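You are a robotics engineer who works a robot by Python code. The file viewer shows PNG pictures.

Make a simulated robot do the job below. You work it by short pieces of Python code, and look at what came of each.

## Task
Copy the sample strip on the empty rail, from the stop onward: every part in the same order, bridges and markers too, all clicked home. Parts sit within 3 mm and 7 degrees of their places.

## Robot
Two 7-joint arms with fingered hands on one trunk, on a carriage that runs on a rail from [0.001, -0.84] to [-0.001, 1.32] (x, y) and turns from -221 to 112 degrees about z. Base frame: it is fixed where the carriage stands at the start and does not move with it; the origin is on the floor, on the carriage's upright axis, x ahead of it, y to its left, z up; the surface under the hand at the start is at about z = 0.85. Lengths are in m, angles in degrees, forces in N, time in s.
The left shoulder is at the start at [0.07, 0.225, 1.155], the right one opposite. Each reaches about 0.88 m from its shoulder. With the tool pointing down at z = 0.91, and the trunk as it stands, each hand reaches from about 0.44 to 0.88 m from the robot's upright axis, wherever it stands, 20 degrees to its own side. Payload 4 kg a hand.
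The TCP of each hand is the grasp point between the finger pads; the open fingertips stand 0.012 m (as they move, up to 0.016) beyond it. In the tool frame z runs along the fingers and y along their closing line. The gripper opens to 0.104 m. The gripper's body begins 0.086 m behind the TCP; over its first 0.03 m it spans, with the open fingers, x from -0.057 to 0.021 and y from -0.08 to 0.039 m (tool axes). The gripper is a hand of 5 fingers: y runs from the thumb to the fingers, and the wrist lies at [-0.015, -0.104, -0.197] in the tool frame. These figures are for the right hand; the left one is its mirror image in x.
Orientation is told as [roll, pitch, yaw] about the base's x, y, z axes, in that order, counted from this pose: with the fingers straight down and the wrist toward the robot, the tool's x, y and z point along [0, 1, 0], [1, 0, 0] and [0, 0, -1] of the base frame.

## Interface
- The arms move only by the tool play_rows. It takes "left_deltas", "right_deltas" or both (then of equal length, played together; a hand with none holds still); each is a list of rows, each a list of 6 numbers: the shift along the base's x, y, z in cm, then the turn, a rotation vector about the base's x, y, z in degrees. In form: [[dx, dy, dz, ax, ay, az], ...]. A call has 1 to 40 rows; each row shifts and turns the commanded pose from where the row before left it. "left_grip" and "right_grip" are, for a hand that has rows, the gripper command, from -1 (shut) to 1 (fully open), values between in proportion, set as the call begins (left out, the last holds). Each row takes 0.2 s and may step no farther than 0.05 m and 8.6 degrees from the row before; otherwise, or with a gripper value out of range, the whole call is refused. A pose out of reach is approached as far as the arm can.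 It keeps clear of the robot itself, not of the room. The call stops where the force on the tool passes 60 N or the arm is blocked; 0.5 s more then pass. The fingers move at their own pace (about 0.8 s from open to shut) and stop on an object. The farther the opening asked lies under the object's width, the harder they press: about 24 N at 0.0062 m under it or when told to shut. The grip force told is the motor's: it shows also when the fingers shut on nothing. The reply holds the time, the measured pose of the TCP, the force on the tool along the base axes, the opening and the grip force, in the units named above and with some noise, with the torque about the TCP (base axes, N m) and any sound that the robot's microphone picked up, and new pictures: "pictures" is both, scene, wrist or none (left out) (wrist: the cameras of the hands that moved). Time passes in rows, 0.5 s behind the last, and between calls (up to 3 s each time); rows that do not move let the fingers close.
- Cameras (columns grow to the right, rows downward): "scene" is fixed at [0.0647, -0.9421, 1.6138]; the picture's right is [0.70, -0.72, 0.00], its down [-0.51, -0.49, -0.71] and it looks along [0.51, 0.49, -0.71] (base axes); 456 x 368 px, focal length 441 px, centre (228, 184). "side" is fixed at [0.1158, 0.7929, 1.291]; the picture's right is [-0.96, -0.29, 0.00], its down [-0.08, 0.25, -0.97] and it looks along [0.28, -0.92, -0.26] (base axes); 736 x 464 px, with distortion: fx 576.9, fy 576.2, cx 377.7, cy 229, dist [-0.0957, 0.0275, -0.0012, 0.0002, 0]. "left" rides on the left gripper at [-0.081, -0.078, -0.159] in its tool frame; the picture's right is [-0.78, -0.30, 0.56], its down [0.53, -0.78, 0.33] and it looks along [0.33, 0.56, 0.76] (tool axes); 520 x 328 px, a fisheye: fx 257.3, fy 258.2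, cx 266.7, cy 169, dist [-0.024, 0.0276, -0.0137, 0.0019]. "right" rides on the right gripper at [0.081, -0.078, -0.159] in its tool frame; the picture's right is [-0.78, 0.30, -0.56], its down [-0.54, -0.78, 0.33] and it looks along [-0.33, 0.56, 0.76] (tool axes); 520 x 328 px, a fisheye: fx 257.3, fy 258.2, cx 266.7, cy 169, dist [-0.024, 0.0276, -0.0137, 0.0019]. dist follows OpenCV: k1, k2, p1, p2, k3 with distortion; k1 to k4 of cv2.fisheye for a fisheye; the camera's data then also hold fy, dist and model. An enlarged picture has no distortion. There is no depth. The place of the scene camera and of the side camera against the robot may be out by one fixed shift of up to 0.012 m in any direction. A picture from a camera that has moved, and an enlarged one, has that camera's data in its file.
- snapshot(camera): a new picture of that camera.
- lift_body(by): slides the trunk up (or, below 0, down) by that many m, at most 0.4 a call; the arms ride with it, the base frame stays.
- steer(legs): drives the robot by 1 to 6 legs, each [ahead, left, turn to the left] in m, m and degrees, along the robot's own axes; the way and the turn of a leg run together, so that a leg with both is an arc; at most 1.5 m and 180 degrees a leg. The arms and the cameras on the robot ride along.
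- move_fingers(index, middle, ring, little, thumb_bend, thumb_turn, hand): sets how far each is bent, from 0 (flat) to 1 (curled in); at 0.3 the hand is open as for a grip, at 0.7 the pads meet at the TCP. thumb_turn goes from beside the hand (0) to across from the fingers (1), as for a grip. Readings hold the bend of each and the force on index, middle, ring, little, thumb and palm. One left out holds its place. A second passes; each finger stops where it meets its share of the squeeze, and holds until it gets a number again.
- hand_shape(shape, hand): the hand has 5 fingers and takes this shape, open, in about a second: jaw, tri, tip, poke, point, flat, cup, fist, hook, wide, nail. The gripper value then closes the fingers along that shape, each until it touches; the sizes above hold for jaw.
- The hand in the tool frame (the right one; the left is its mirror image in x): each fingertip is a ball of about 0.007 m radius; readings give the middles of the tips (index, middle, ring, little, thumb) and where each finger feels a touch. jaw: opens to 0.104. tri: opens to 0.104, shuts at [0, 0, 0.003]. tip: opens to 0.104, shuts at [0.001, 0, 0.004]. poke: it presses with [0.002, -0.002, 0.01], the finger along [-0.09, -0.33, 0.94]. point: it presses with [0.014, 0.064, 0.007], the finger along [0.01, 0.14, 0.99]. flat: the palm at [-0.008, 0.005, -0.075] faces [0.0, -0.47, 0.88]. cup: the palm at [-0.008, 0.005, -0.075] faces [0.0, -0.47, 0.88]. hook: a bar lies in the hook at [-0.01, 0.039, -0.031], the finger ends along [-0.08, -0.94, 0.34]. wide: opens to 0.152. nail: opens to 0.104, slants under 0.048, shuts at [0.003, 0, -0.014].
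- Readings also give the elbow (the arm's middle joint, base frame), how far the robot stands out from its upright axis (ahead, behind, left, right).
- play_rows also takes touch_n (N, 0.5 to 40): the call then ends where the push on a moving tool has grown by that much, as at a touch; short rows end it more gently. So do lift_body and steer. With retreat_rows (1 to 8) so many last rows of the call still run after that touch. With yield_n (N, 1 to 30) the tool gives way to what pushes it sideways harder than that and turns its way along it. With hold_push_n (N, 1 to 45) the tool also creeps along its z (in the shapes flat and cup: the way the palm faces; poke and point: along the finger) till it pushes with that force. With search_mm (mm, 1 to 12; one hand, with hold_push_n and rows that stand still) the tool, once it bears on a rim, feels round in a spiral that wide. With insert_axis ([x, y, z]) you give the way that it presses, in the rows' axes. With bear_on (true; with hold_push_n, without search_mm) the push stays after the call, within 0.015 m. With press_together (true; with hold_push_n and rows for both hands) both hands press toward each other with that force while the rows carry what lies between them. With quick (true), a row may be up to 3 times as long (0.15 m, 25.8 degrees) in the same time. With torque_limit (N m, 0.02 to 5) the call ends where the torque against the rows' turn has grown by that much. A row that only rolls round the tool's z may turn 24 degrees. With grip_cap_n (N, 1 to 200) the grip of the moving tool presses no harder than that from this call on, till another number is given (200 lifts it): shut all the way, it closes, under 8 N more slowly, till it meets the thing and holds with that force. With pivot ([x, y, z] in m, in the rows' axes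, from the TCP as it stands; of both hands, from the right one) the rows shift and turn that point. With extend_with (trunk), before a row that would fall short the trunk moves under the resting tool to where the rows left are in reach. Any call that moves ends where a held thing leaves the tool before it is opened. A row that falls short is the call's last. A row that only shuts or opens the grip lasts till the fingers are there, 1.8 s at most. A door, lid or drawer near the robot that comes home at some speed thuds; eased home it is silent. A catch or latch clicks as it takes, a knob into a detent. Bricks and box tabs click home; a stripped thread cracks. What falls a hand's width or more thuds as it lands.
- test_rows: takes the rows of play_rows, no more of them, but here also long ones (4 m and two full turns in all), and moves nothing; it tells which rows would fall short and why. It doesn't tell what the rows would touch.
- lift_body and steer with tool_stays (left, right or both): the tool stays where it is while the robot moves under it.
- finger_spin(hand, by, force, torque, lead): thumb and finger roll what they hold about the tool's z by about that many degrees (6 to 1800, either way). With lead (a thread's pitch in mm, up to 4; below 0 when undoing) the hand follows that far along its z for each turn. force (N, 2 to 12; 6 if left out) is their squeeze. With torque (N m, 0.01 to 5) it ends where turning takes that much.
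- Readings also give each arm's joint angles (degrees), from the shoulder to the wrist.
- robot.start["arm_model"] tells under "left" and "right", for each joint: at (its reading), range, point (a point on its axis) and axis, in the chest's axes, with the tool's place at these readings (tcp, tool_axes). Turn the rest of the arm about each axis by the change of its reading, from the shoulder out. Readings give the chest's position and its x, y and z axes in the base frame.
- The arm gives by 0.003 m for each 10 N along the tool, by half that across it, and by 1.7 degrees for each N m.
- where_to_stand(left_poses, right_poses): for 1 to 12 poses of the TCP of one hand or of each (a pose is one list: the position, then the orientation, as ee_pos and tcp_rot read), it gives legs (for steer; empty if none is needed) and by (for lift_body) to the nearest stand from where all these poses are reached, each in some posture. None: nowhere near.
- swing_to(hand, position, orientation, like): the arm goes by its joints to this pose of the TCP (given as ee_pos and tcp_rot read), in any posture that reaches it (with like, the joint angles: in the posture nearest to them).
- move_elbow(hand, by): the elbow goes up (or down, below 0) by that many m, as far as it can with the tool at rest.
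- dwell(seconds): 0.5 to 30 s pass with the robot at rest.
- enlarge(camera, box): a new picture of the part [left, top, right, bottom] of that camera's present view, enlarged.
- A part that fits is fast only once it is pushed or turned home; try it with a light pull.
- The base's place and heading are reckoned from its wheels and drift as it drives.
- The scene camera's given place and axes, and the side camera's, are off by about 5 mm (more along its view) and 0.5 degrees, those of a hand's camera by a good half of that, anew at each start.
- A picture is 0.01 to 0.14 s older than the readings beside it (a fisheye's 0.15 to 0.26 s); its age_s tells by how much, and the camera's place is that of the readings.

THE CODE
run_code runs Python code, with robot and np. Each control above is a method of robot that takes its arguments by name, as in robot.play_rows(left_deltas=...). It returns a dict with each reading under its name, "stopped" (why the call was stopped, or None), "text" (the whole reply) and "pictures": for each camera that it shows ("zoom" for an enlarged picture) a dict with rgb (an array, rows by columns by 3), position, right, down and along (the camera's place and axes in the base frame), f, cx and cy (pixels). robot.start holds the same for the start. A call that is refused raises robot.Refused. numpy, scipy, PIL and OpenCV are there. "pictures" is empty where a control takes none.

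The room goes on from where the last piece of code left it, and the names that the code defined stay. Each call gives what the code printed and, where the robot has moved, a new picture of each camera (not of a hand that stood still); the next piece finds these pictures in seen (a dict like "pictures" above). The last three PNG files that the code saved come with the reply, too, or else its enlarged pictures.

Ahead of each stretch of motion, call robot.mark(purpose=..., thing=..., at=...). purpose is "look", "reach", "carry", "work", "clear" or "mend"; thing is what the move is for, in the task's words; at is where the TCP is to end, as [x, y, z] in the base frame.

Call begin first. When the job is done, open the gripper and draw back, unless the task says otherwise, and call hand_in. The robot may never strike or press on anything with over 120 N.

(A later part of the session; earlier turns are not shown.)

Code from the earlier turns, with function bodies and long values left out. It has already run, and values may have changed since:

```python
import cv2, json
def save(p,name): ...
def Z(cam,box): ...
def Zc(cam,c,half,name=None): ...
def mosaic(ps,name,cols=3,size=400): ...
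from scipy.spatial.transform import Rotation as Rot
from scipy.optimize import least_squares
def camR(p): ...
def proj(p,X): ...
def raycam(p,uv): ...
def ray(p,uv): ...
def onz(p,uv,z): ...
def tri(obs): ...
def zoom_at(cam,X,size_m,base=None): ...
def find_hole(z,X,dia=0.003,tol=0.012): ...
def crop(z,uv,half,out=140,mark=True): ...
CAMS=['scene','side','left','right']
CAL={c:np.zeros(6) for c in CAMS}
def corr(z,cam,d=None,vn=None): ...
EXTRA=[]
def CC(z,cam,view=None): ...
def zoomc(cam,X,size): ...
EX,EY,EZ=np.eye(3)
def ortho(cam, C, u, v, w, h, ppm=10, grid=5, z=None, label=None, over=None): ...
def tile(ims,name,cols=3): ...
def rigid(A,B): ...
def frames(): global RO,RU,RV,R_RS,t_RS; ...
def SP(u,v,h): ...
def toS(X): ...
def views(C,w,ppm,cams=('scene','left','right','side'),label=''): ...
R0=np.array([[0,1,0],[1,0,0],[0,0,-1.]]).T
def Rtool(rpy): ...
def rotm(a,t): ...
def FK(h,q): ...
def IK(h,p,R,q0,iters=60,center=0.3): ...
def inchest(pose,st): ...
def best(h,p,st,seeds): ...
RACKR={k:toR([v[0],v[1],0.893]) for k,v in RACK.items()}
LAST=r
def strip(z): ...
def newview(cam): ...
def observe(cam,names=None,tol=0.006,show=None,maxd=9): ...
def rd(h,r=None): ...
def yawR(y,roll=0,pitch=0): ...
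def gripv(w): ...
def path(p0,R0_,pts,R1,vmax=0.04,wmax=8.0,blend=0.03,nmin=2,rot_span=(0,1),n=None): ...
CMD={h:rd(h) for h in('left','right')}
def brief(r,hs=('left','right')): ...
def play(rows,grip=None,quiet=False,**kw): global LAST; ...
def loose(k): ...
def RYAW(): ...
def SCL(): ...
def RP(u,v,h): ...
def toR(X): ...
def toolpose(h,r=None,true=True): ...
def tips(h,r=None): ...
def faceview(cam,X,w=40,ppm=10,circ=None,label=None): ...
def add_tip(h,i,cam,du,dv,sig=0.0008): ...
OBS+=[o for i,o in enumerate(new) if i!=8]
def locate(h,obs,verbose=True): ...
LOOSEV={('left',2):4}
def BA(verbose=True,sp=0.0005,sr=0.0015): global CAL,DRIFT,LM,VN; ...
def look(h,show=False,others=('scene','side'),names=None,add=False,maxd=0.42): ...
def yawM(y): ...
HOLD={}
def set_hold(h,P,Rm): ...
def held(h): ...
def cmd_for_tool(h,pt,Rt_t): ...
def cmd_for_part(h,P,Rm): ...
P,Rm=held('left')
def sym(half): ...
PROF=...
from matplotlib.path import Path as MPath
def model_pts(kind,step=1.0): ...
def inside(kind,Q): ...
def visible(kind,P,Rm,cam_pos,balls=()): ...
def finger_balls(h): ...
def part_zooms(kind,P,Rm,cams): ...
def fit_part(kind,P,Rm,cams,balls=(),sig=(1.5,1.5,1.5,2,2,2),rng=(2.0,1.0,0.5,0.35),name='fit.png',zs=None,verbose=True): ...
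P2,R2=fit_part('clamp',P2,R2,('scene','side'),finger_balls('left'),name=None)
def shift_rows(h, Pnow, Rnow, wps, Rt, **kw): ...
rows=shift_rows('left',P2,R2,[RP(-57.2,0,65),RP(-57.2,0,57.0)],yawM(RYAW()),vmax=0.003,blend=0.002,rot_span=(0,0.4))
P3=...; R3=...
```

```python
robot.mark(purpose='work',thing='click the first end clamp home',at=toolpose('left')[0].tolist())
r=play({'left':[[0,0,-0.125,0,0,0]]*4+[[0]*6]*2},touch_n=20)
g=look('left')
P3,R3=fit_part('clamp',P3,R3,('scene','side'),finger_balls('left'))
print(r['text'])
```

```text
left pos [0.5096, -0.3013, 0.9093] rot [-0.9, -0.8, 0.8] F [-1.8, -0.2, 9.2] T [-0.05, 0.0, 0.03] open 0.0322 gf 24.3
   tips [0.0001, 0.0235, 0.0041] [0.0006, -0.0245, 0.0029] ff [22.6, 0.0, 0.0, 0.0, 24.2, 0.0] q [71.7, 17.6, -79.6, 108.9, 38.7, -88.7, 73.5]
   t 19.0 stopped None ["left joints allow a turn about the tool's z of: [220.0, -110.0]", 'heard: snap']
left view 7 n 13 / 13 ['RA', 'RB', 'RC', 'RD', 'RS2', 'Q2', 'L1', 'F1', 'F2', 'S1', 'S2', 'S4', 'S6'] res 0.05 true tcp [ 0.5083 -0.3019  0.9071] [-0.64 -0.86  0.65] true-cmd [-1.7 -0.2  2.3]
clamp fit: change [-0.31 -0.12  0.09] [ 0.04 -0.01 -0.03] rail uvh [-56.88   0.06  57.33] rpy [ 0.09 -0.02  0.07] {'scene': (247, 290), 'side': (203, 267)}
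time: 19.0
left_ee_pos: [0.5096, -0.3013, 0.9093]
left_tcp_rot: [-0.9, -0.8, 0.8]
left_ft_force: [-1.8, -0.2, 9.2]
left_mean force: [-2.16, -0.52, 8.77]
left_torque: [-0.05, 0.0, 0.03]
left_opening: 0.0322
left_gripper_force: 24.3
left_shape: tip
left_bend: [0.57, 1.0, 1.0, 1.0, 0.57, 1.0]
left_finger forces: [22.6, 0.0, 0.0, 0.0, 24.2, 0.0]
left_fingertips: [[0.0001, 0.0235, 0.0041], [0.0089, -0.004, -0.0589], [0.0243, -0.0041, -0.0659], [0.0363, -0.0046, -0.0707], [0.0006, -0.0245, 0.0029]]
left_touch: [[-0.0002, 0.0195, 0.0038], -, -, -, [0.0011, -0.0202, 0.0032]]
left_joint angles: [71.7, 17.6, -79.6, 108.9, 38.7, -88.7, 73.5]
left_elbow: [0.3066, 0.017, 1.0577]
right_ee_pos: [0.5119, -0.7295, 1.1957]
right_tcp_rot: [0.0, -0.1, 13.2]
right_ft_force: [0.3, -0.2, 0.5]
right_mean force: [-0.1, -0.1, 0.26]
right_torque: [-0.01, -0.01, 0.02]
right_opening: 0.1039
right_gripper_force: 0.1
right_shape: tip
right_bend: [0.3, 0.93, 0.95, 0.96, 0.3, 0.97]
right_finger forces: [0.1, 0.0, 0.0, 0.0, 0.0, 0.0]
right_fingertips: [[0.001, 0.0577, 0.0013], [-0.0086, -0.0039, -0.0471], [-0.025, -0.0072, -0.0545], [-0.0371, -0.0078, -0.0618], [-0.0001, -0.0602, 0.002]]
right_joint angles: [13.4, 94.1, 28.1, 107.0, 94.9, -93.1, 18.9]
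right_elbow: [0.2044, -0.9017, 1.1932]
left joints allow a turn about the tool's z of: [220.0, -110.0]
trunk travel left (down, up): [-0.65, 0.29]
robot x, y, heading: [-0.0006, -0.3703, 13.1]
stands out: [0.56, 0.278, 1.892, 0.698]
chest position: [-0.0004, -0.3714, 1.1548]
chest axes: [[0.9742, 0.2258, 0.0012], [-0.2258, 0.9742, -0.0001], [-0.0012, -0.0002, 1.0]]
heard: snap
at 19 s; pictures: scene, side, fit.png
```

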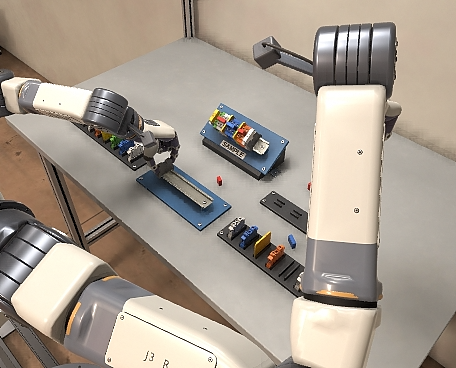

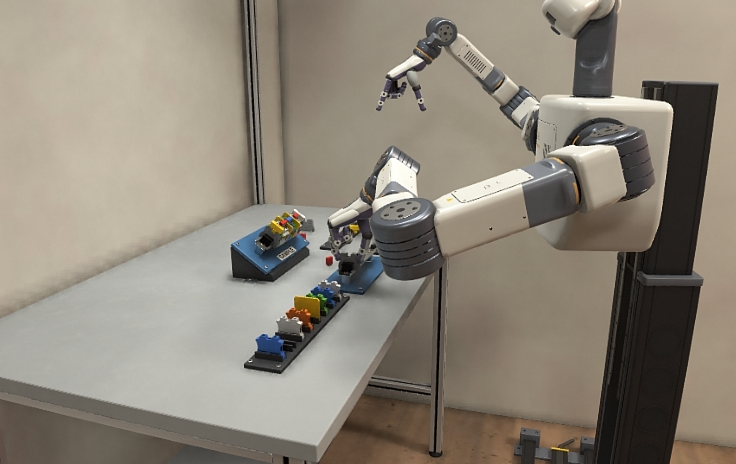

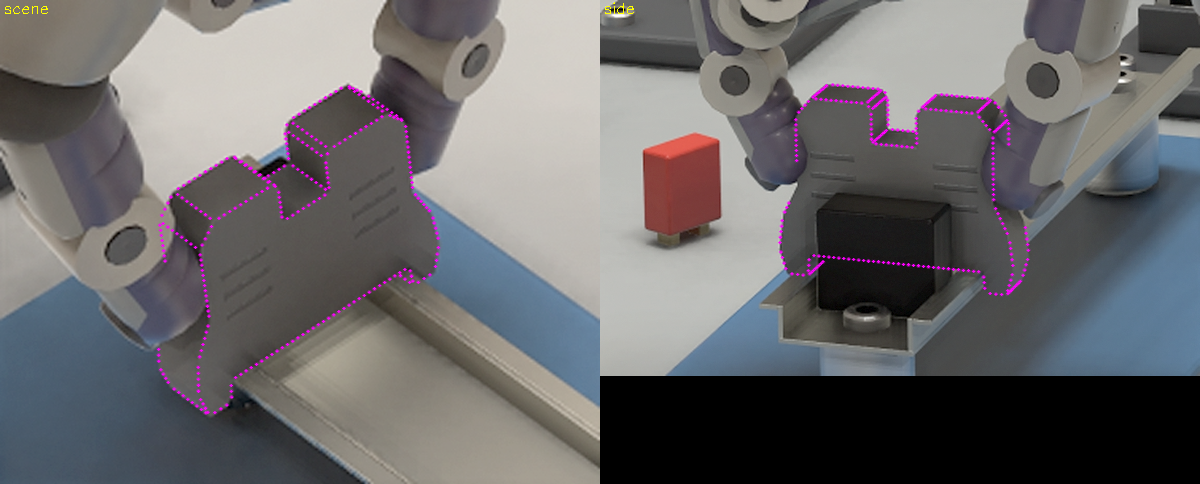

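```python
SEAT=[('clamp',-56.9),('block',-47.6),('block',-38.8),('block',-30.0),('block',-21.15),('plate',-15.05),('block',-8.9),('block',-0.1),('block',8.7),('block',17.5),('plate',23.6),('block',29.7),('block',38.5),('block',47.3),('clamp',56.8)]
OFF={'left':np.array([-0.0018,-0.0015,-0.0018]),'right':np.zeros(3)}   # true minus commanded
TIPZ=0.0033
def grasp_tcp(kind,P,Rm,depth,side=0.0):
    return P+Rm@np.array([0,-side,-depth])+[0,0,TIPZ]
def both(rows):
    n=max(len(x) for x in rows.values())
    return {h:np.r_[x,np.zeros((n-len(x),6))] for h,x in rows.items()}
def settle(rows,k=2): return {h:np.r_[x,np.zeros((k,6))] for h,x in both(rows).items()}
def travel(h,tcp,yaw,zsafe=0.965,release=True,vmax=0.04,blend=0.035,rot_span=(0.12,0.9),R=None):
    p0,Ra=CMD[h]; p1=np.array(tcp)-OFF[h]; pre=[]
    if release: pre=[[0,0,0.3,0,0,0]]; p0=p0+[0,0,0.003]
    pts=[[p0[0],p0[1],max(zsafe,p0[2])],[p1[0],p1[1],max(zsafe,p1[2])],p1]
    rows=path(p0,Ra,pts,(R if R is not None else yawR(yaw)),vmax=vmax,blend=blend,rot_span=rot_span)
    return np.r_[np.array(pre).reshape(-1,6),rows]
def slot(k): return RP(*RACKR[k]),yawM(RYAW())
def hover_slot(k,kind='block'):
    P,Rm=slot(k); return grasp_tcp(kind,P,Rm,0.016,0.0018)+[0,0,0.028]
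CMD['right']=rd('right')
OFF['right']=np.array([0,-0.002,0])
hl=hover_slot('L5'); hr=hover_slot('Q6')
rl=travel('left',hl,RYAW())
rr=path(*CMD['right'],[hr-OFF['right']+[0,0,0.06],hr-OFF['right']],yawR(RYAW()),blend=0.04,n=len(rl))
print(len(rl),np.abs(rr).max(0))
t=robot.test_rows(left_deltas=rl.tolist(),right_deltas=rr.tolist()); print(t['text'][:200])
robot.mark(purpose='reach',thing='green block',at=(hr-[0,0,0.028]).tolist())
r=play(settle({'left':rl,'right':rr}),{'left':gripv(0.060),'right':gripv(0.060)})
g=look('right',add=True); g=look('left',add=True,others=())
Pg,Rg=fit_part('block',*slot('Q6'),('right','scene'),finger_balls('right'))
_=fit_part('clamp',P3,R3,('scene','side'),name=None)
tile([faceview(c,X,40,10,7) for X in tips('right') for c in('right','scene','side')],'m3.png',3)
```

```text
14 [0.0003 0.3281 2.6501 0.0011 0.0092 1.2042]
every row is in reach
left fingertips at the last pose, as now bent (base frame): [[0.535, -0.006, 0.909], [0.508, 0.003, 0.971], [0.506, 0.019, 0.979], [0.505, 0.031, 0.984], [0.487, -0.005, 0.91]]
r
left pos [0.5101, -0.0056, 0.9139] rot [0.2, -0.4, 0.1] F [0.4, 0.4, -0.1] T [0.0, -0.01, -0.02] open 0.0604 gf 0.1
   tips [0.0005, 0.0369, 0.0041] [0.0006, -0.0372, 0.0029] ff [0.0, 0.0, 0.0, 0.1, 0.1, 0.0] q [67.0, 58.1, -68.6, 109.0, 56.4, -65.3, 39.0]
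right pos [0.513, -0.7561, 0.9103] rot [0.0, 0.1, 0.2] F [-0.3, -0.7, -0.5] T [0.0, -0.02, 0.02] open 0.0588 gf 0.0
   tips [0.0005, 0.0374, 0.0037] [-0.0002, -0.0383, 0.0029] ff [0.1, 0.0, 0.0, 0.0, 0.0, 0.0] q [-12.9, 47.7, 36.4, 122.6, 49.4, -88.6, 14.1]
   t 22.5 stopped None ["left joints allow a turn about the tool's z of: [190.0, -140.0]", "right joints allow a turn about the tool's z of: [70.0, -200.0]"]
right view 3 n 4 / 5 ['F1', 'F2', 'F3', 'F4'] res 0.02 true tcp [ 0.5128 -0.759   0.908 ] [0.05 0.21 0.01] true-cmd [ 0.9 -1.5 -2.8]
left view 8 n 1 / 4 ['L4'] res 0.00 true tcp [ 0.5083 -0.0055  0.9135] [ 0.19 -0.29  0.19] true-cmd [-2.3  0.2  0.9]
block fit: change [-0.1   0.08 -0.08] [-0.37 -0.14 -0.08] rail uvh [394.98  -0.1   35.15] rpy [-0.37 -0.14 -0.08] {'right': (220, 295), 'scene': (76, 270)}
clamp fit: change [ 0.04  0.03 -0.09] [-0.02 -0.02  0.15] rail uvh [-56.91   0.1   57.24] rpy [ 0.07 -0.03  0.22] {'scene': (287, 303), 'side': (246, 288)}
at 22 s; pictures: scene, right, left, side, fit.png, m3.png
```

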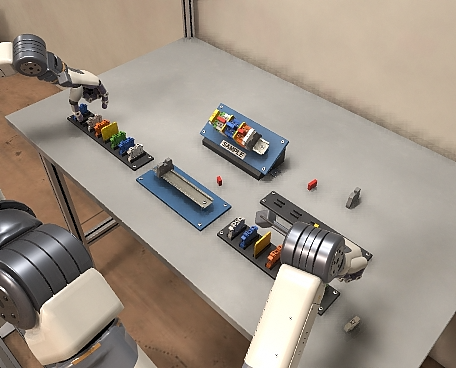

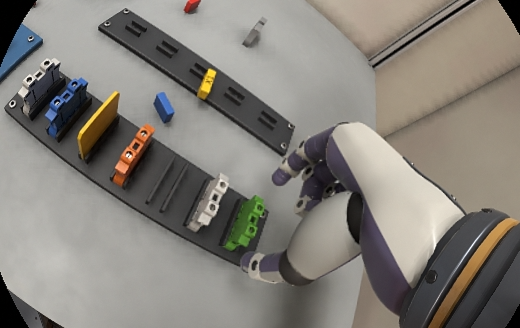

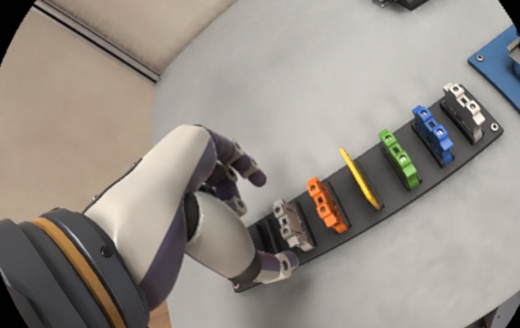

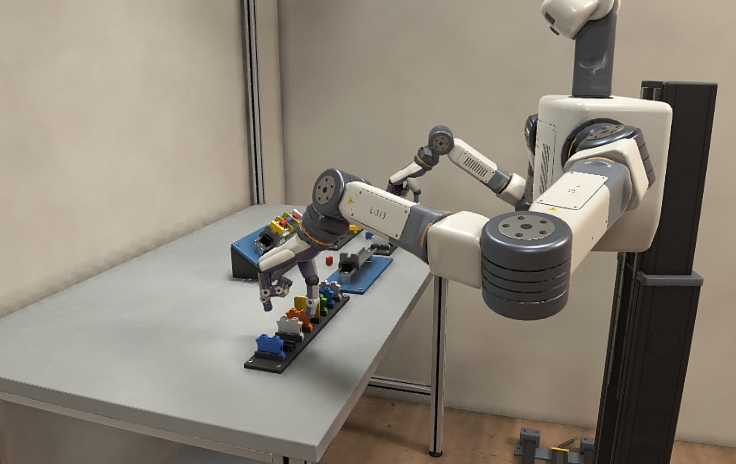

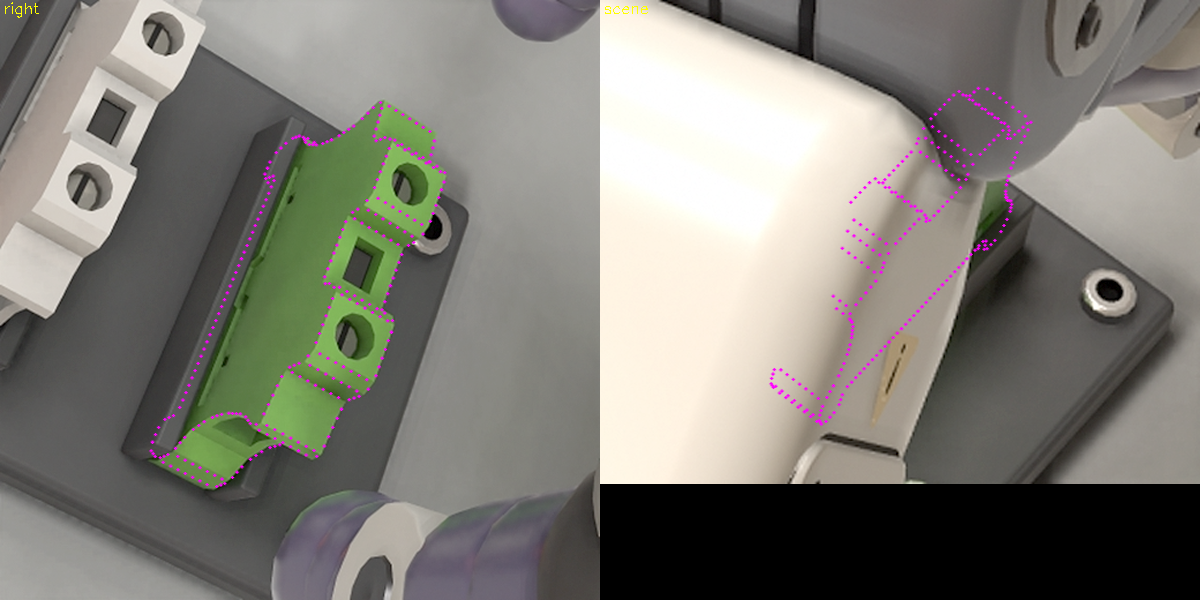

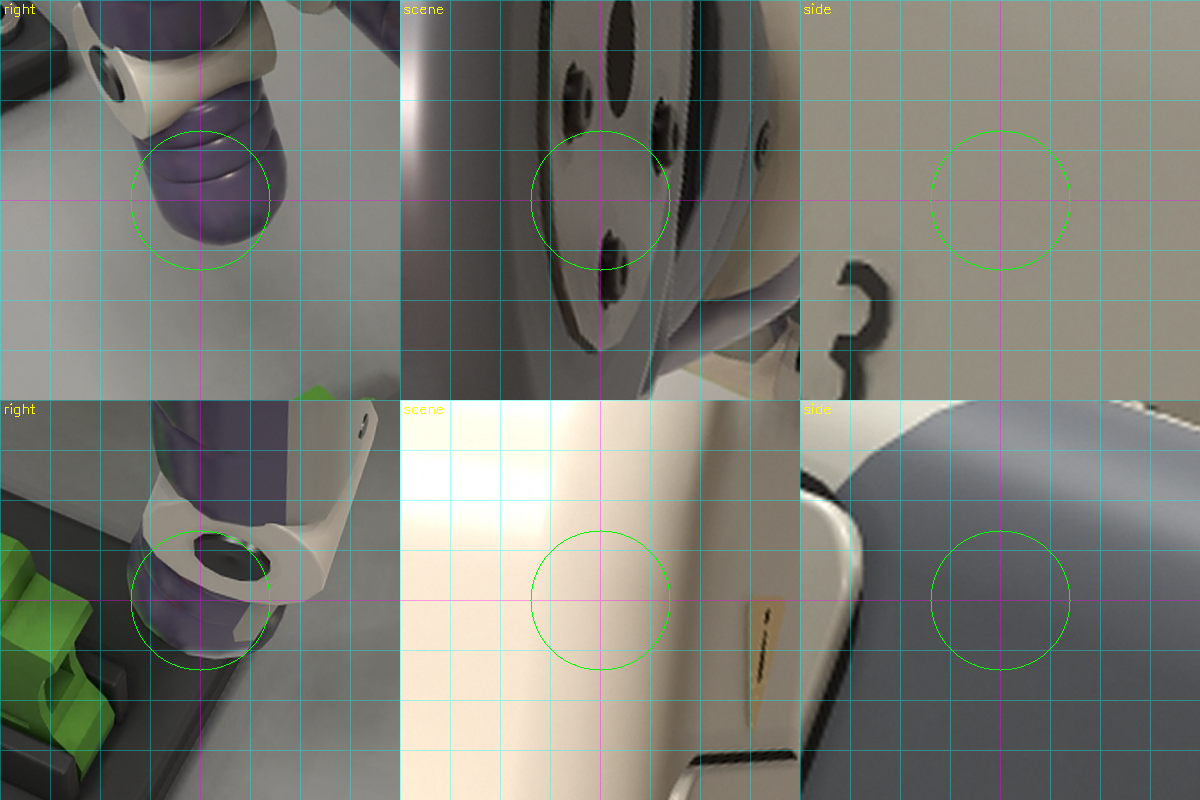

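```python
OBS=[o for o in OBS if not(o['cam']=='left' and o['view']==8)]
def find_hole(z,X,dia=0.0035,tol=0.012):
    # work in a view that faces the landmark, 12 px per mm
    d=X-z['position']; d=d/np.linalg.norm(d); u=np.cross(d,EZ); u/=np.linalg.norm(u); v=np.cross(u,d); ppm=12; N=int((2*tol*1000+10)*ppm)
    a,b=np.meshgrid((np.arange(N)-N/2)/ppm/1000,(N/2-np.arange(N))/ppm/1000)
    q=proj(z,X+a.reshape(-1,1)*u+b.reshape(-1,1)*v).astype(np.float32).reshape(N,N,2)
    g=cv2.GaussianBlur(cv2.remap(z['rgb'].astype(np.float32).mean(2),q[...,0],q[...,1],cv2.INTER_LINEAR,borderValue=0),(0,0),1.2)
    cand=[]
    for thr in (25,35,45,60,80,100):
        n,lab,st,cen=cv2.connectedComponentsWithStats((g<thr).astype(np.uint8))
        for i in range(1,n):
            x,y,w,h,ar=st[i]
            if x==0 or y==0 or x+w>=N or y+h>=N or ar<40: continue
            m=(lab==i).astype(np.uint8); pts=np.argwhere(m)[:,::-1]; ev=np.linalg.eigvalsh(np.cov(pts.T))
            maj=4*np.sqrt(ev[1])/ppm; fill=ar/(4*np.pi*np.sqrt(max(ev[0]*ev[1],1e-6)))
            if not(2.7<maj<4.6) or fill<0.975 or ev[0]<0.04*ev[1]: continue
            ring=(cv2.dilate(m,np.ones((17,17),np.uint8))>0)&~(cv2.dilate(m,np.ones((7,7),np.uint8))>0)
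            rg=np.median(g[ring]); ins=np.median(g[m>0])
            if rg<thr+10: continue
            dd=np.linalg.norm(cen[i]-N/2)/ppm/1000
            if dd<tol: cand.append((round(dd*1000/2),abs(thr-(ins+0.35*(rg-ins))),cen[i]))
    if not cand: return None
    c=min(cand,key=lambda t:t[:2])[2]
    return proj(z,X+u*(c[0]-N/2)/ppm/1000+v*(N/2-c[1])/ppm/1000)
T=[]; ob=observe('left',show=T,tol=0.006); e=locate('left',ob)
ob2=observe('right',show=T,tol=0.006); e2=locate('right',ob2)
mosaic(T,'m2.png',10,140)
OBS=[o for o in OBS if not(o['cam']=='right' and o['view']==3)]+[o for o,a in zip(ob2,e2) if a<0.25]
add_tip('right',0,'right',0.8,0.0,0.0006); add_tip('right',1,'right',0.2,1.7,0.0006)
LOOSEV[('left',5)]=3
s=BA(sp=0.001)
```

```text
left view 8 shift [-1.91  0.28 -0.61] turn [-0.04 -0.13  0.12] {'RB': np.float64(0.02), 'L1': np.float64(0.03), 'L4': np.float64(0.01)}
right view 3 shift [ 0.15 -2.96 -2.39] turn [-0.07 -0.04  0.16] {'RC': np.float64(0.02), 'Q1': np.float64(0.02), 'F1': np.float64(0.03), 'F2': np.float64(0.03), 'F3': np.float64(0.03), 'F4': np.float64(0.02)}
rms 0.03429428987642599 [] tips [2.2 0.2 0.9 1.4 1.5 0.7 0.8]
scene [ 0.8471 10.0033  1.3317] [-0.5335 -0.0094  0.2731]
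side [ 4.6392  1.7017 -1.7075] [ 0.0652 -0.0379 -0.1368]
left [-0.239  -0.7245 -7.7318] [-0.2826  0.0962  0.0325]
right [-1.7162 -0.704  -2.6869] [ 0.1015  0.2589 -0.1288]
('left', 0) [-0.79 -0.72  0.01] [-0.02  0.01  0.02]
('left', 1) [0.58 4.43 0.33] [ 0.06  0.05 -0.18]
('left', 2) [ 0.22 -0.34  3.56] [0.06 0.08 0.1 ]
('left', 3) [ 0.91 -1.41  1.37] [ 0.04 -0.06  0.08]
('left', 4) [-0.19 -1.   -0.33] [-0.03  0.08  0.01]
('left', 5) [-0.44 -0.26  2.04] [-0.02  0.02  0.02]
('left', 6) [-1.19 -0.14 -1.27] [-0.07  0.02  0.06]
('right', 0) [-0.57 -0.06 -0.05] [-0.04  0.02  0.05]
('right', 1) [-0.01  1.23  0.53] [ 0.05 -0.01 -0.12]
('right', 3) [ 0.05 -1.21 -0.91] [-0.04 -0.02  0.09]
drift [-0.5048 -0.149  -0.0347] RO [ 0.5105 -0.3606  0.862 ] RU [ 0.0031 -1.      0.    ] plate 208.64223801549576 80.23615779736775
at 22 s; pictures: m2.png
```

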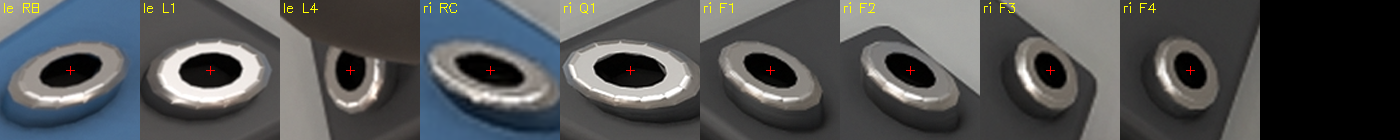

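```python
EXTRA.append(lambda cal,lm:(np.linalg.norm(lm['RA']-lm['RD'])-0.208)/0.0001)
s=BA(sp=0.001,verbose=False); print(RO,SCL(),{c:(CAL[c][:3]*1000).round(1) for c in CAMS})
e=locate('left',ob)
def upd_off(h): OFF[h]=toolpose(h)[0]-CMD[h][0]; return OFF[h]
print(upd_off('left'),upd_off('right'))
def grab(h,kind,P,Rm,depth,side,cap=16,thing='',vmax=0.012):
    g=grasp_tcp(kind,P,Rm,depth,side); Rt=Rm@R0
    p1,R1=cmd_for_tool(h,g,Rt); p0=CMD[h][0]
    robot.mark(purpose='reach',thing=thing,at=g.tolist())
    rows=path(*CMD[h],[[p1[0],p1[1],p0[2]-0.45*(p0[2]-p1[2])],p1],R1,vmax=vmax,blend=0.006,rot_span=(0,0.6))
    r=play({h:rows},quiet=True)
    if r['stopped'] or np.linalg.norm(r[h+'_ft_force'])>4: brief(r,[h]); return None
    r=play({h:np.zeros((1,6))},{h:-1},grip_cap_n=cap)
    return r
Pg,Rg=fit_part('block',*slot('Q6'),('right',),finger_balls('right'),sig=(0.7,0.7,0.2,1,0.3,1),name=None)
r=grab('right','block',Pg,yawM(RYAW()),0.016,0.0018,thing='green block')
print(r['right_touch'] if r else None)
g=look('right')
Pg2,Rg2=fit_part('block',Pg,Rg,('right',),finger_balls('right'),sig=(1,1,0.5,2,2,2))
set_hold('right',Pg2,Rg2); print(HOLD['right'])
```

```text
[ 0.5105 -0.3608  0.8628] 0.9944952223476108 {'scene': array([0.5, 9.6, 3.6]), 'side': array([4.4, 1.2, 1.8]), 'left': array([-0.2, -0.8, -7.4]), 'right': array([-1.9, -0.8, -2.5])}
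left view 8 shift [-1.12 -0.51  0.87] turn [ 0.01 -0.07  0.07] {'RB': np.float64(0.03), 'L1': np.float64(0.04), 'L4': np.float64(0.01)}
[-0.0017 -0.0006  0.0021] [ 0.001   0.0007 -0.0011]
block fit: change [-0.26  0.28  0.04] [-2.6  -0.49  0.23] rail uvh [394.79  -0.26  35.27] rpy [-2.6  -0.48  0.25] {'right': (224, 295)}
right pos [0.5117, -0.7552, 0.8873] rot [0.0, 0.1, 0.2] F [-0.2, 0.4, 0.7] T [-0.02, 0.03, -0.03] open 0.0347 gf 16.4
   tips [0.0, 0.024, 0.004] [-0.0002, -0.026, 0.0036] ff [14.9, 0.0, 0.0, 0.0, 14.9, 0.0] q [-14.8, 45.2, 35.2, 122.1, 46.9, -85.5, 12.9]
   t 25.4 stopped None ["right joints allow a turn about the tool's z of: [60.0, -200.0]"]
[[-0.0003, 0.0208, 0.0048], None, None, None, [0.0002, -0.0214, 0.0033]]
right view 4 n 5 / 5 ['RC', 'Q1', 'F1', 'F3', 'F4'] res 0.03 true tcp [ 0.5116 -0.755   0.8871] [0.07 0.04 0.1 ] true-cmd [1.2 0.9 0.9]
block fit: change [0.3  0.58 0.27] [-3.42  0.9   1.06] rail uvh [394.19   0.04  35.52] rpy [-6.02  0.5   1.24] {'right': (185, 271)}
(array([ 0.0022,  0.0001, -0.011 ]), array([[ 0.0227,  0.9941,  0.1063],
       [ 0.9997, -0.0235,  0.0056],
       [ 0.008 ,  0.1062, -0.9943]]))
at 25 s; pictures: scene, right, side, fit.png
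```

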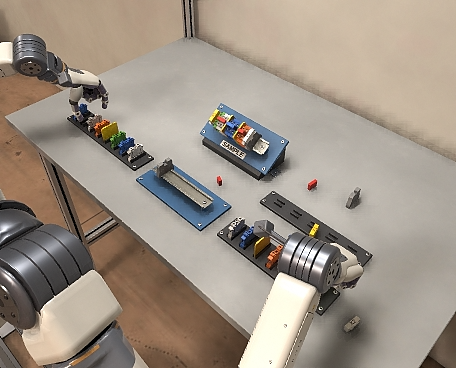

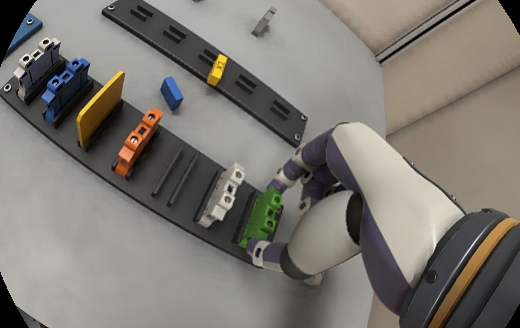

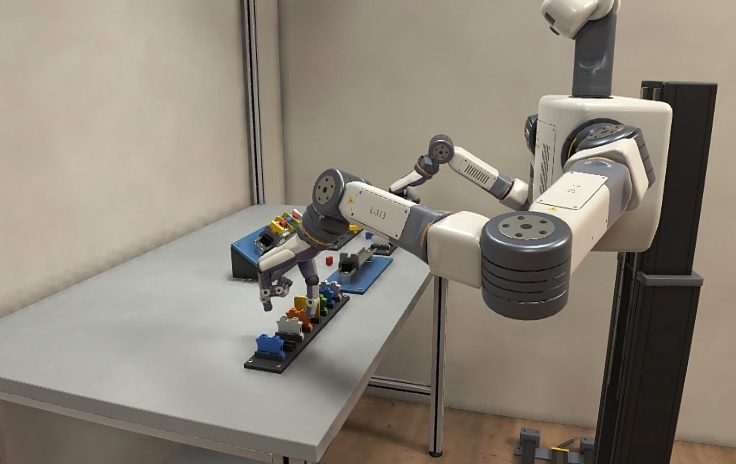

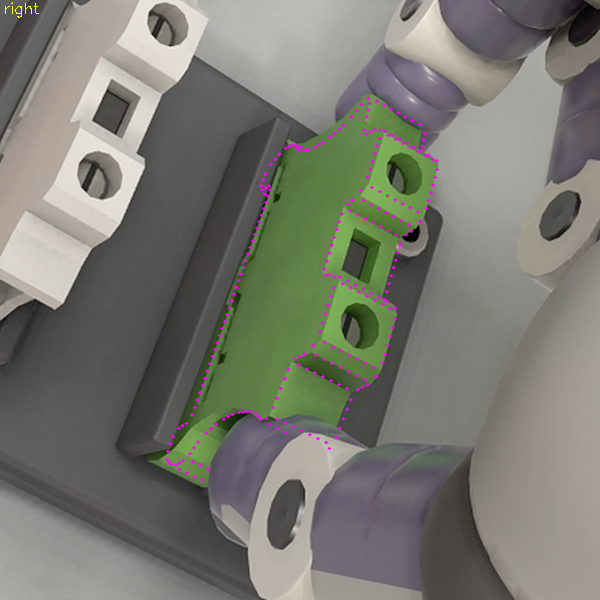

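```python
_visible=visible; HMIN=[-99]
def visible(kind,P,Rm,cam_pos,balls=()):
    Q,D=_visible(kind,P,Rm,cam_pos,balls); ok=Q[:,2]>HMIN[0]; return Q[ok],D[ok]
def fitp(kind,P,Rm,cams,h=None,hmin=-99,**kw):
    HMIN[0]=hmin
    try: return fit_part(kind,P,Rm,cams,finger_balls(h) if h else (),**kw)
    finally: HMIN[0]=-99
Pg2,Rg2=fitp('block',*slot('Q6'),('right',),'right',hmin=-23,sig=(1,1,0.3,1,1,2),name='fit0.png')
set_hold('right',Pg2,Rg2); print(HOLD['right'][0])
TOPH=dict(clamp=57.3,block=58.7,plate=67.2)
def carry(h,kind,u,thing,gap=3.0,up=10.0,zsafe=None,other=None,ogrip=None):
    upd_off(h); p1,R1=cmd_for_part(h,RP(u+gap,0,TOPH[kind]+up),yawM(RYAW())); p0=CMD[h][0]
    zs=zsafe or (0.962-OFF[h][2])
    robot.mark(purpose='carry',thing=thing,at=(p1+OFF[h]-[0,-gap/1000,up/1000]).tolist())
    rows={h:path(*CMD[h],[[p0[0],p0[1],zs],[p1[0],p1[1],zs],p1],R1,vmax=0.035,blend=0.03,rot_span=(0.15,0.85))}
    if other: rows.update(other)
    t=robot.test_rows(**{k+'_deltas':v.tolist() for k,v in both(rows).items()})
    if not t['text'].startswith('every row'): print(t['text']); return None
    return play(settle(rows),ogrip)
print('bottom of block at safe height',0.962+0.012-0.038,'clamp top',RP(0,0,57.3)[2])
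r=carry('right','block',SEAT[1][1],'green block')
g=look('right')
Ph,Rh=fitp('block',*held('right'),('right',),'right',sig=(1,1,0.5,2,2,2))
_=fitp('block',Ph,Rh,('scene','side'),'right',name='fit2.png')
```

```text
block fit: change [0.12 0.6  0.12] [-0.92  0.75  1.29] rail uvh [394.47   0.13  35.34] rpy [-0.91  0.76  1.28] {'right': (173, 191)}
[ 0.002   0.0002 -0.0108]
bottom of block at safe height 0.9359999999999999 clamp top 0.9197359503775602
right pos [0.5104, -0.3179, 0.9202] rot [1.0, -0.7, -1.1] F [-0.2, 0.5, 0.2] T [0.02, -0.02, 0.02] open 0.0342 gf 15.9
   tips [0.0, 0.024, 0.004] [-0.0016, -0.0261, 0.0033] ff [15.2, 0.0, 0.0, 0.0, 15.3, 0.0] q [71.0, 28.1, -77.2, 118.1, 38.2, -104.5, 92.6]
   t 29.9 stopped None ["right joints allow a turn about the tool's z of: [80.0, -250.0]"]
right view 5 n 11 / 11 ['RA', 'RB', 'RD', 'RS2', 'RS1', 'Q1', 'Q2', 'L1', 'L2', 'S1', 'S2'] res 0.03 true tcp [ 0.5098 -0.3181  0.9198] [ 1.   -0.67 -1.12] true-cmd [0.7 1.  0.5]
block fit: change [-1.01 -0.05  2.38] [-0.11  0.52  0.27] rail uvh [-44.68  -1.56  70.7 ] rpy [-0.12  0.55  0.35] {'right': (193, 278)}
block fit: change [-0.03  1.7  -0.44] [ 2.41 -0.65  2.05] rail uvh [-46.39  -1.6   70.25] rpy [ 2.31 -0.14  2.38] {'scene': (77, 270), 'side': (166, 285)}
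at 30 s; pictures: scene, right, side, fit0.png, fit.png, fit2.png
```

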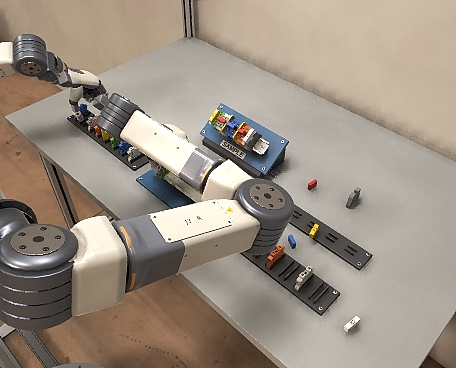

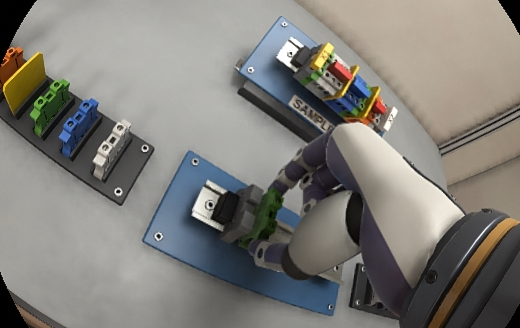

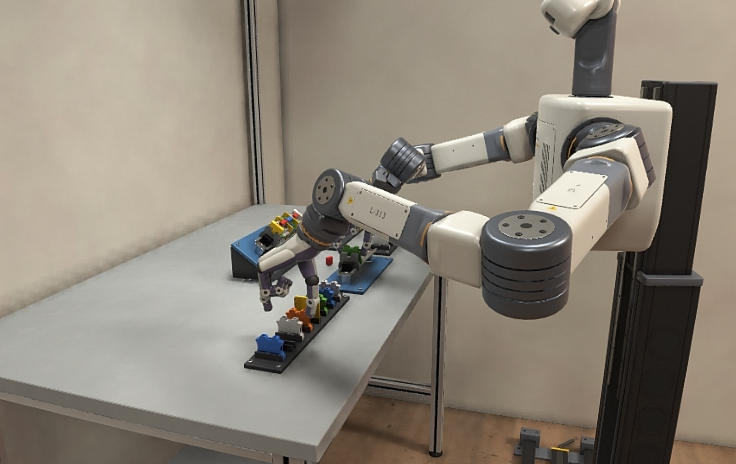

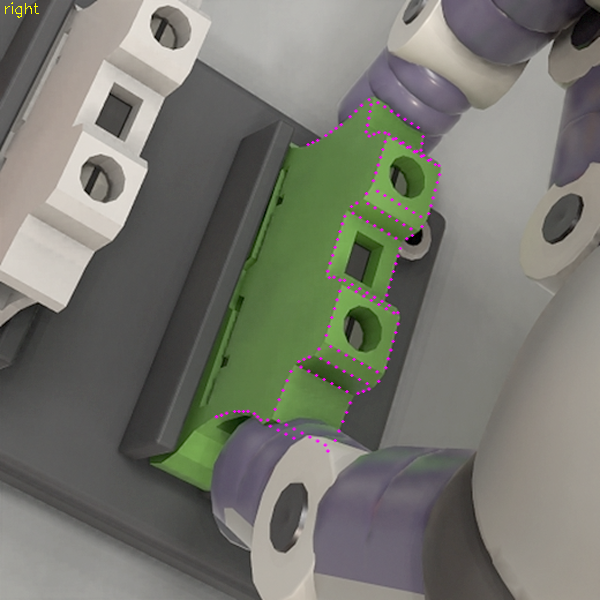

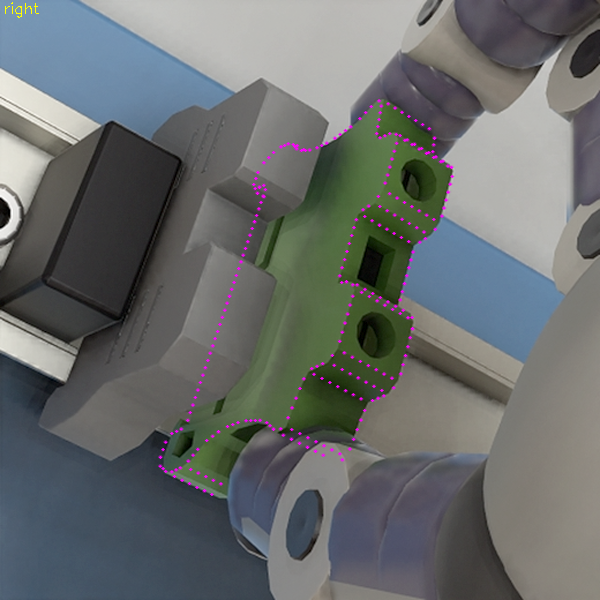

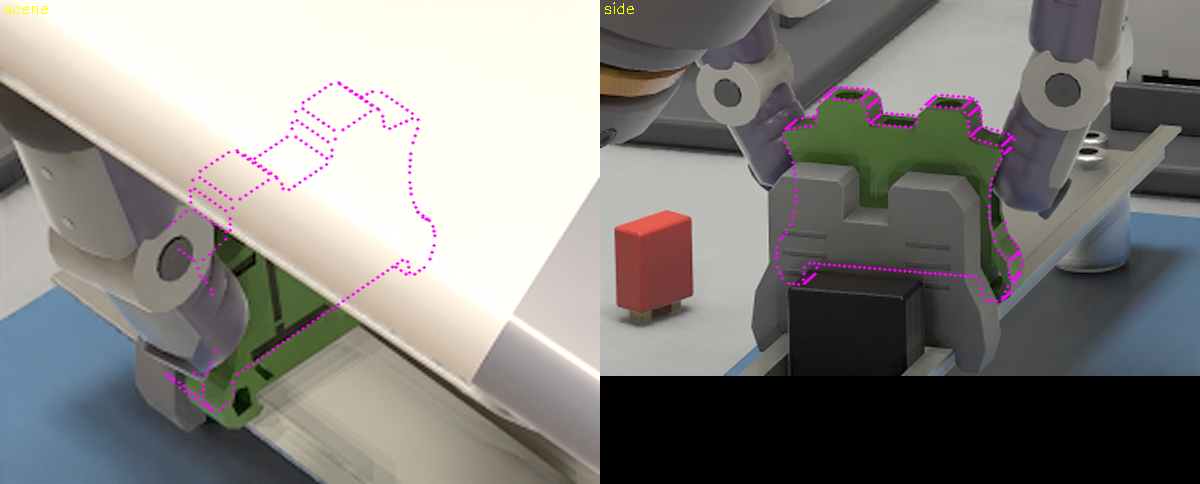

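```python
print(LAST['right_elbow'],LAST['left_elbow'])
PLACED=[('clamp',RP(-56.9,0,57.3),yawM(RYAW()))]
PROF['stop']=(sym([(12,0),(12,-19)]),12.0); PLACED.append(('stop',RP(-68.2,0,38.5),yawM(RYAW())))
def visible(kind,P,Rm,cam_pos,balls=()):
    Q,D=_visible(kind,P,Rm,cam_pos,balls); ok=Q[:,2]>HMIN[0]; K=SCL()/1000
    W=P+Q@Rm.T*K; d=cam_pos-W; d/=np.linalg.norm(d,axis=1)[:,None]
    for k2,P2_,R2_ in PLACED:
        if np.linalg.norm(P2_-P)<0.0025 and k2==kind: continue
        if np.linalg.norm(P2_-P)>0.13: continue
        Wl=(W-P2_)@R2_/K; dl=d@R2_; t=PROF[k2][1]/2
        for yy in np.linspace(-t+0.05,t-0.05,max(3,int(t))):
            s=(yy-Wl[:,1])/np.where(np.abs(dl[:,1])<1e-6,1e-6,dl[:,1]); X=Wl+dl*s[:,None]
            for dx,dz in((0,0),(0.6,0),(-0.6,0),(0,-0.6)): ok&=~((s>0)&inside(k2,X+[dx,0,dz]))
    return Q[ok],D[ok]
Ph,Rh=fitp('block',*held('right'),('right','side'),'right',sig=(1.5,1.5,1.5,2,2,2))
Ph,Rh=fitp('block',Ph,Rh,('right','side'),'right',sig=(1.5,1.5,1.5,2,2,2))
_=fitp('block',Ph,Rh,('right',),'right',sig=(1.5,1.5,1.5,2,2,2),name=None)
p,Rt=toolpose('right'); print('in hand now',Rt.T@(Ph-p),'before',HOLD['right'][0])
_=fitp('block',Ph,Rh,('scene',),'right',sig=(.01,.01,.01,.01,.01,.01),name='fit2.png')
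```

```text
[0.4363, -0.6461, 1.0602] [0.1338, 0.1788, 1.0838]
block fit: change [-0.13 -0.99  0.61] [-0.25 -0.34  0.9 ] rail uvh [-43.74  -0.68  68.92] rpy [-0.25 -0.31  0.98] {'right': (188, 219), 'side': (176, 216)}
block fit: change [-0.02 -0.05  0.  ] [0.01 0.02 0.01] rail uvh [-43.69  -0.7   68.92] rpy [-0.24 -0.29  0.99] {'right': (186, 221), 'side': (168, 215)}
block fit: change [-0.66  0.9   1.53] [-0.22  0.91 -0.61] rail uvh [-44.59  -1.39  70.46] rpy [-0.47  0.61  0.38] {'right': (188, 220)}
in hand now [ 0.0009  0.0001 -0.0114] before [ 0.002   0.0002 -0.0108]
block fit: change [ 0. -0. -0.] [-0. -0.  0.] rail uvh [-43.69  -0.7   68.92] rpy [-0.24 -0.29  0.99] {'scene': (97, 285)}
at 30 s; pictures: fit.png, fit2.png
```

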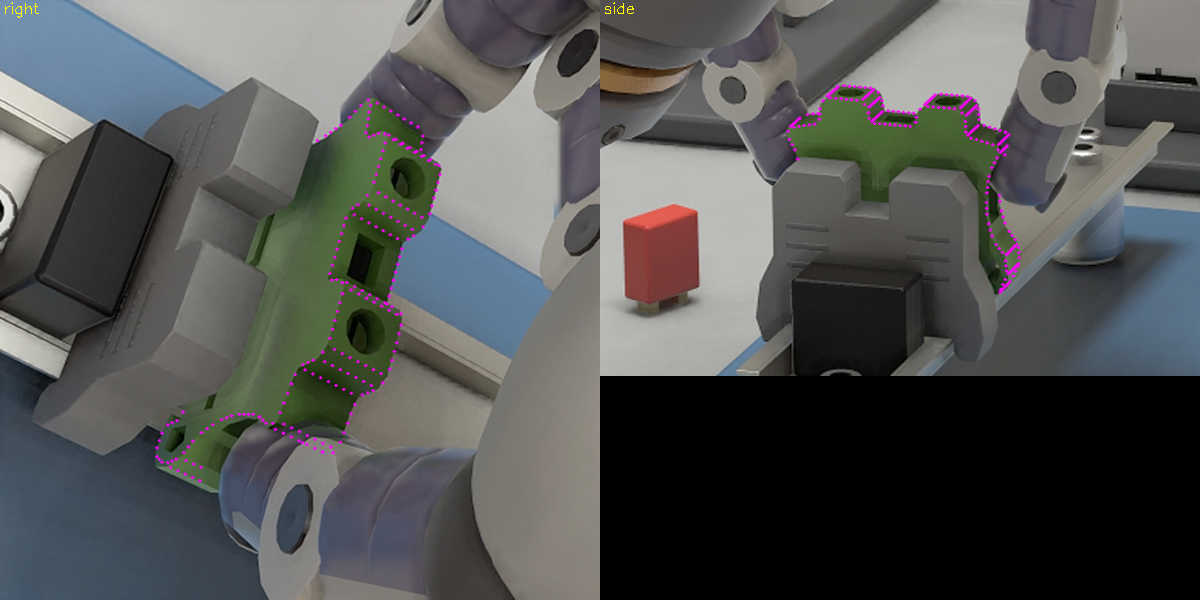

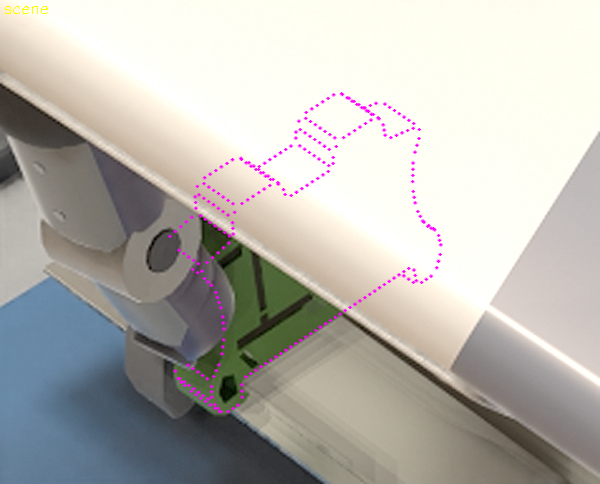

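```python
base_block=PROF['block']
zs=part_zooms('block',Ph,Rh,('right','side'))
for sx,t in [(1.0,8.6),(1.005,8.6),(1.01,8.6),(1.01,8.75),(1.015,8.75)]:
    PROF['block']=([(a*sx,b*sx) for a,b in base_block[0]],t); print(sx,t)
    a=fitp('block',Ph,Rh,None,'right',zs=zs,name=None,rng=(1,0.5,0.35))
    _=fitp('block',*a,None,'right',zs={'right':zs['right']},name=None,rng=(1,0.5,0.35))
PROF['block']=base_block
```

```text
1.0 8.6
block fit: change [-0.02  0.09  0.02] [-0.03 -0.02 -0.01] rail uvh [-43.77  -0.72  68.95] rpy [-0.27 -0.31  0.98] {'right': (191, 220), 'side': (169, 214)}
block fit: change [-0.63  0.8   1.47] [-0.18  0.93 -0.6 ] rail uvh [-44.57  -1.37  70.42] rpy [-0.46  0.61  0.37] {'right': (188, 220)}
1.005 8.6
block fit: change [-0.01  0.08  0.03] [-0.12  0.06 -0.13] rail uvh [-43.77  -0.71  68.95] rpy [-0.36 -0.23  0.86] {'right': (189, 219), 'side': (162, 212)}
block fit: change [-0.33  0.47  0.86] [-0.11  0.81 -0.46] rail uvh [-44.24  -1.05  69.81] rpy [-0.47  0.57  0.39] {'right': (186, 219)}
1.01 8.6
block fit: change [0.01 0.08 0.03] [-0.13  0.15 -0.28] rail uvh [-43.77  -0.69  68.96] rpy [-0.38 -0.14  0.71] {'right': (193, 217), 'side': (163, 212)}
block fit: change [-0.08  0.19  0.34] [-0.14  0.66 -0.29] rail uvh [-43.96  -0.78  69.29] rpy [-0.52  0.52  0.41] {'right': (187, 217)}
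1.01 8.75
block fit: change [0.01 0.03 0.  ] [-0.05  0.17 -0.26] rail uvh [-43.72  -0.69  68.93] rpy [-0.29 -0.12  0.74] {'right': (196, 217), 'side': (165, 212)}
block fit: change [0.08 0.05 0.07] [-0.19  0.73 -0.34] rail uvh [-43.77  -0.61  68.99] rpy [-0.48  0.61  0.39] {'right': (188, 217)}
1.015 8.75
block fit: change [0.02 0.03 0.04] [ 0.12  0.22 -0.37] rail uvh [-43.72  -0.68  68.96] rpy [-0.12 -0.07  0.62] {'right': (188, 216), 'side': (156, 210)}
block fit: change [ 0.36 -0.25 -0.53] [-0.38  0.6  -0.22] rail uvh [-43.47  -0.31  68.43] rpy [-0.5   0.53  0.4 ] {'right': (186, 215)}
at 30 s; pictures: 567_zoom.png, 568_zoom.png
```

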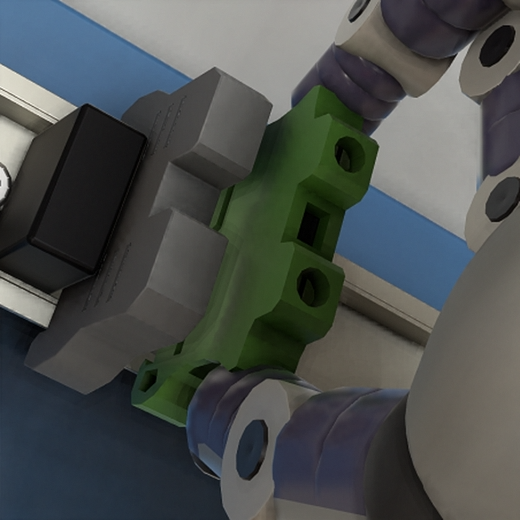

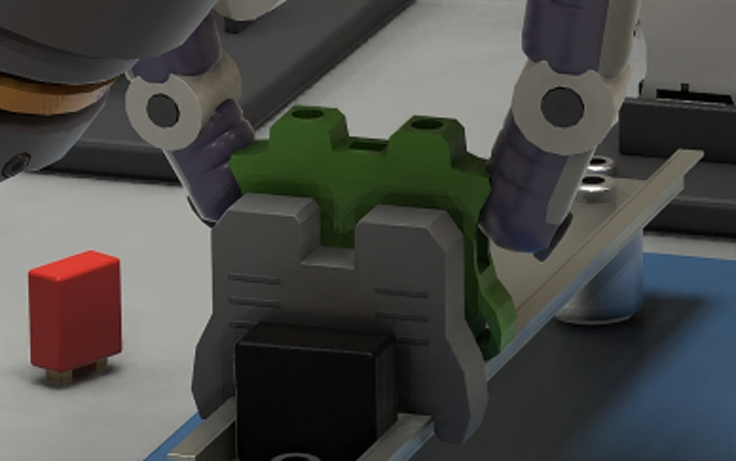

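```python
PROF['block']=([(a*1.01,b*1.01) for a,b in base_block[0]],8.75)
Ph,Rh=fitp('block',Ph,Rh,None,'right',zs=zs,name=None,rng=(1,0.5,0.35))
def seat(h,kind,u,Ph,Rh,thing,over=5.5,du=0.15,cams=None,touch=18):
    top=TOPH[kind]
    robot.mark(purpose='work',thing='click '+thing+' home',at=(toolpose(h)[0]+RP(u,0,top)-Ph).tolist())
    rows=shift_rows(h,Ph,Rh,[RP(u+du,0,top+5.5),RP(u+du,0,top-over)],yawM(RYAW()),vmax=0.0035,blend=0.002,rot_span=(0,0.3))
    r=play({h:np.r_[rows,np.zeros((1,6))]},touch_n=touch)
    snap='snap' in r['text']
    look(h)
    out=fitp(kind,RP(u,0,top),yawM(RYAW()),cams or (h,),h,name='fit.png')
    return snap,out
snap,(Ps,Rs)=seat('right','block',SEAT[1][1],Ph,Rh,'the green block',cams=('right','side'))
print(snap)
```

```text
block fit: change [0.01 0.03 0.  ] [-0.05  0.17 -0.26] rail uvh [-43.72  -0.69  68.93] rpy [-0.29 -0.12  0.74] {'right': (196, 217), 'side': (165, 212)}
right pos [0.5119, -0.3155, 0.9094] rot [1.1, -1.1, -1.6] F [-0.2, -1.6, 8.1] T [-0.01, 0.09, 0.03] open 0.0346 gf 15.5
   tips [0.0, 0.024, 0.004] [-0.0006, -0.0259, 0.0038] ff [16.3, 0.0, 0.0, 0.0, 16.2, 0.0] q [71.0, 27.7, -79.0, 117.2, 37.3, -103.3, 94.0]
   t 31.7 stopped None ["right joints allow a turn about the tool's z of: [80.0, -250.0]", 'heard: snap']
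right view 6 n 10 / 10 ['RA', 'RB', 'RD', 'RS2', 'RS1', 'Q1', 'L1', 'L2', 'S1', 'S2'] res 0.04 true tcp [ 0.5112 -0.3159  0.9098] [ 1.12 -1.01 -1.56] true-cmd [ 1.4 -0.6  6.1]
block fit: change [ 0.17 -0.12  0.26] [ 0.91  0.42 -1.26] rail uvh [-47.48   0.17  58.96] rpy [ 0.9   0.43 -1.26] {'right': (138, 160), 'side': (120, 143)}
True
at 32 s; pictures: scene, right, side, fit.png
```

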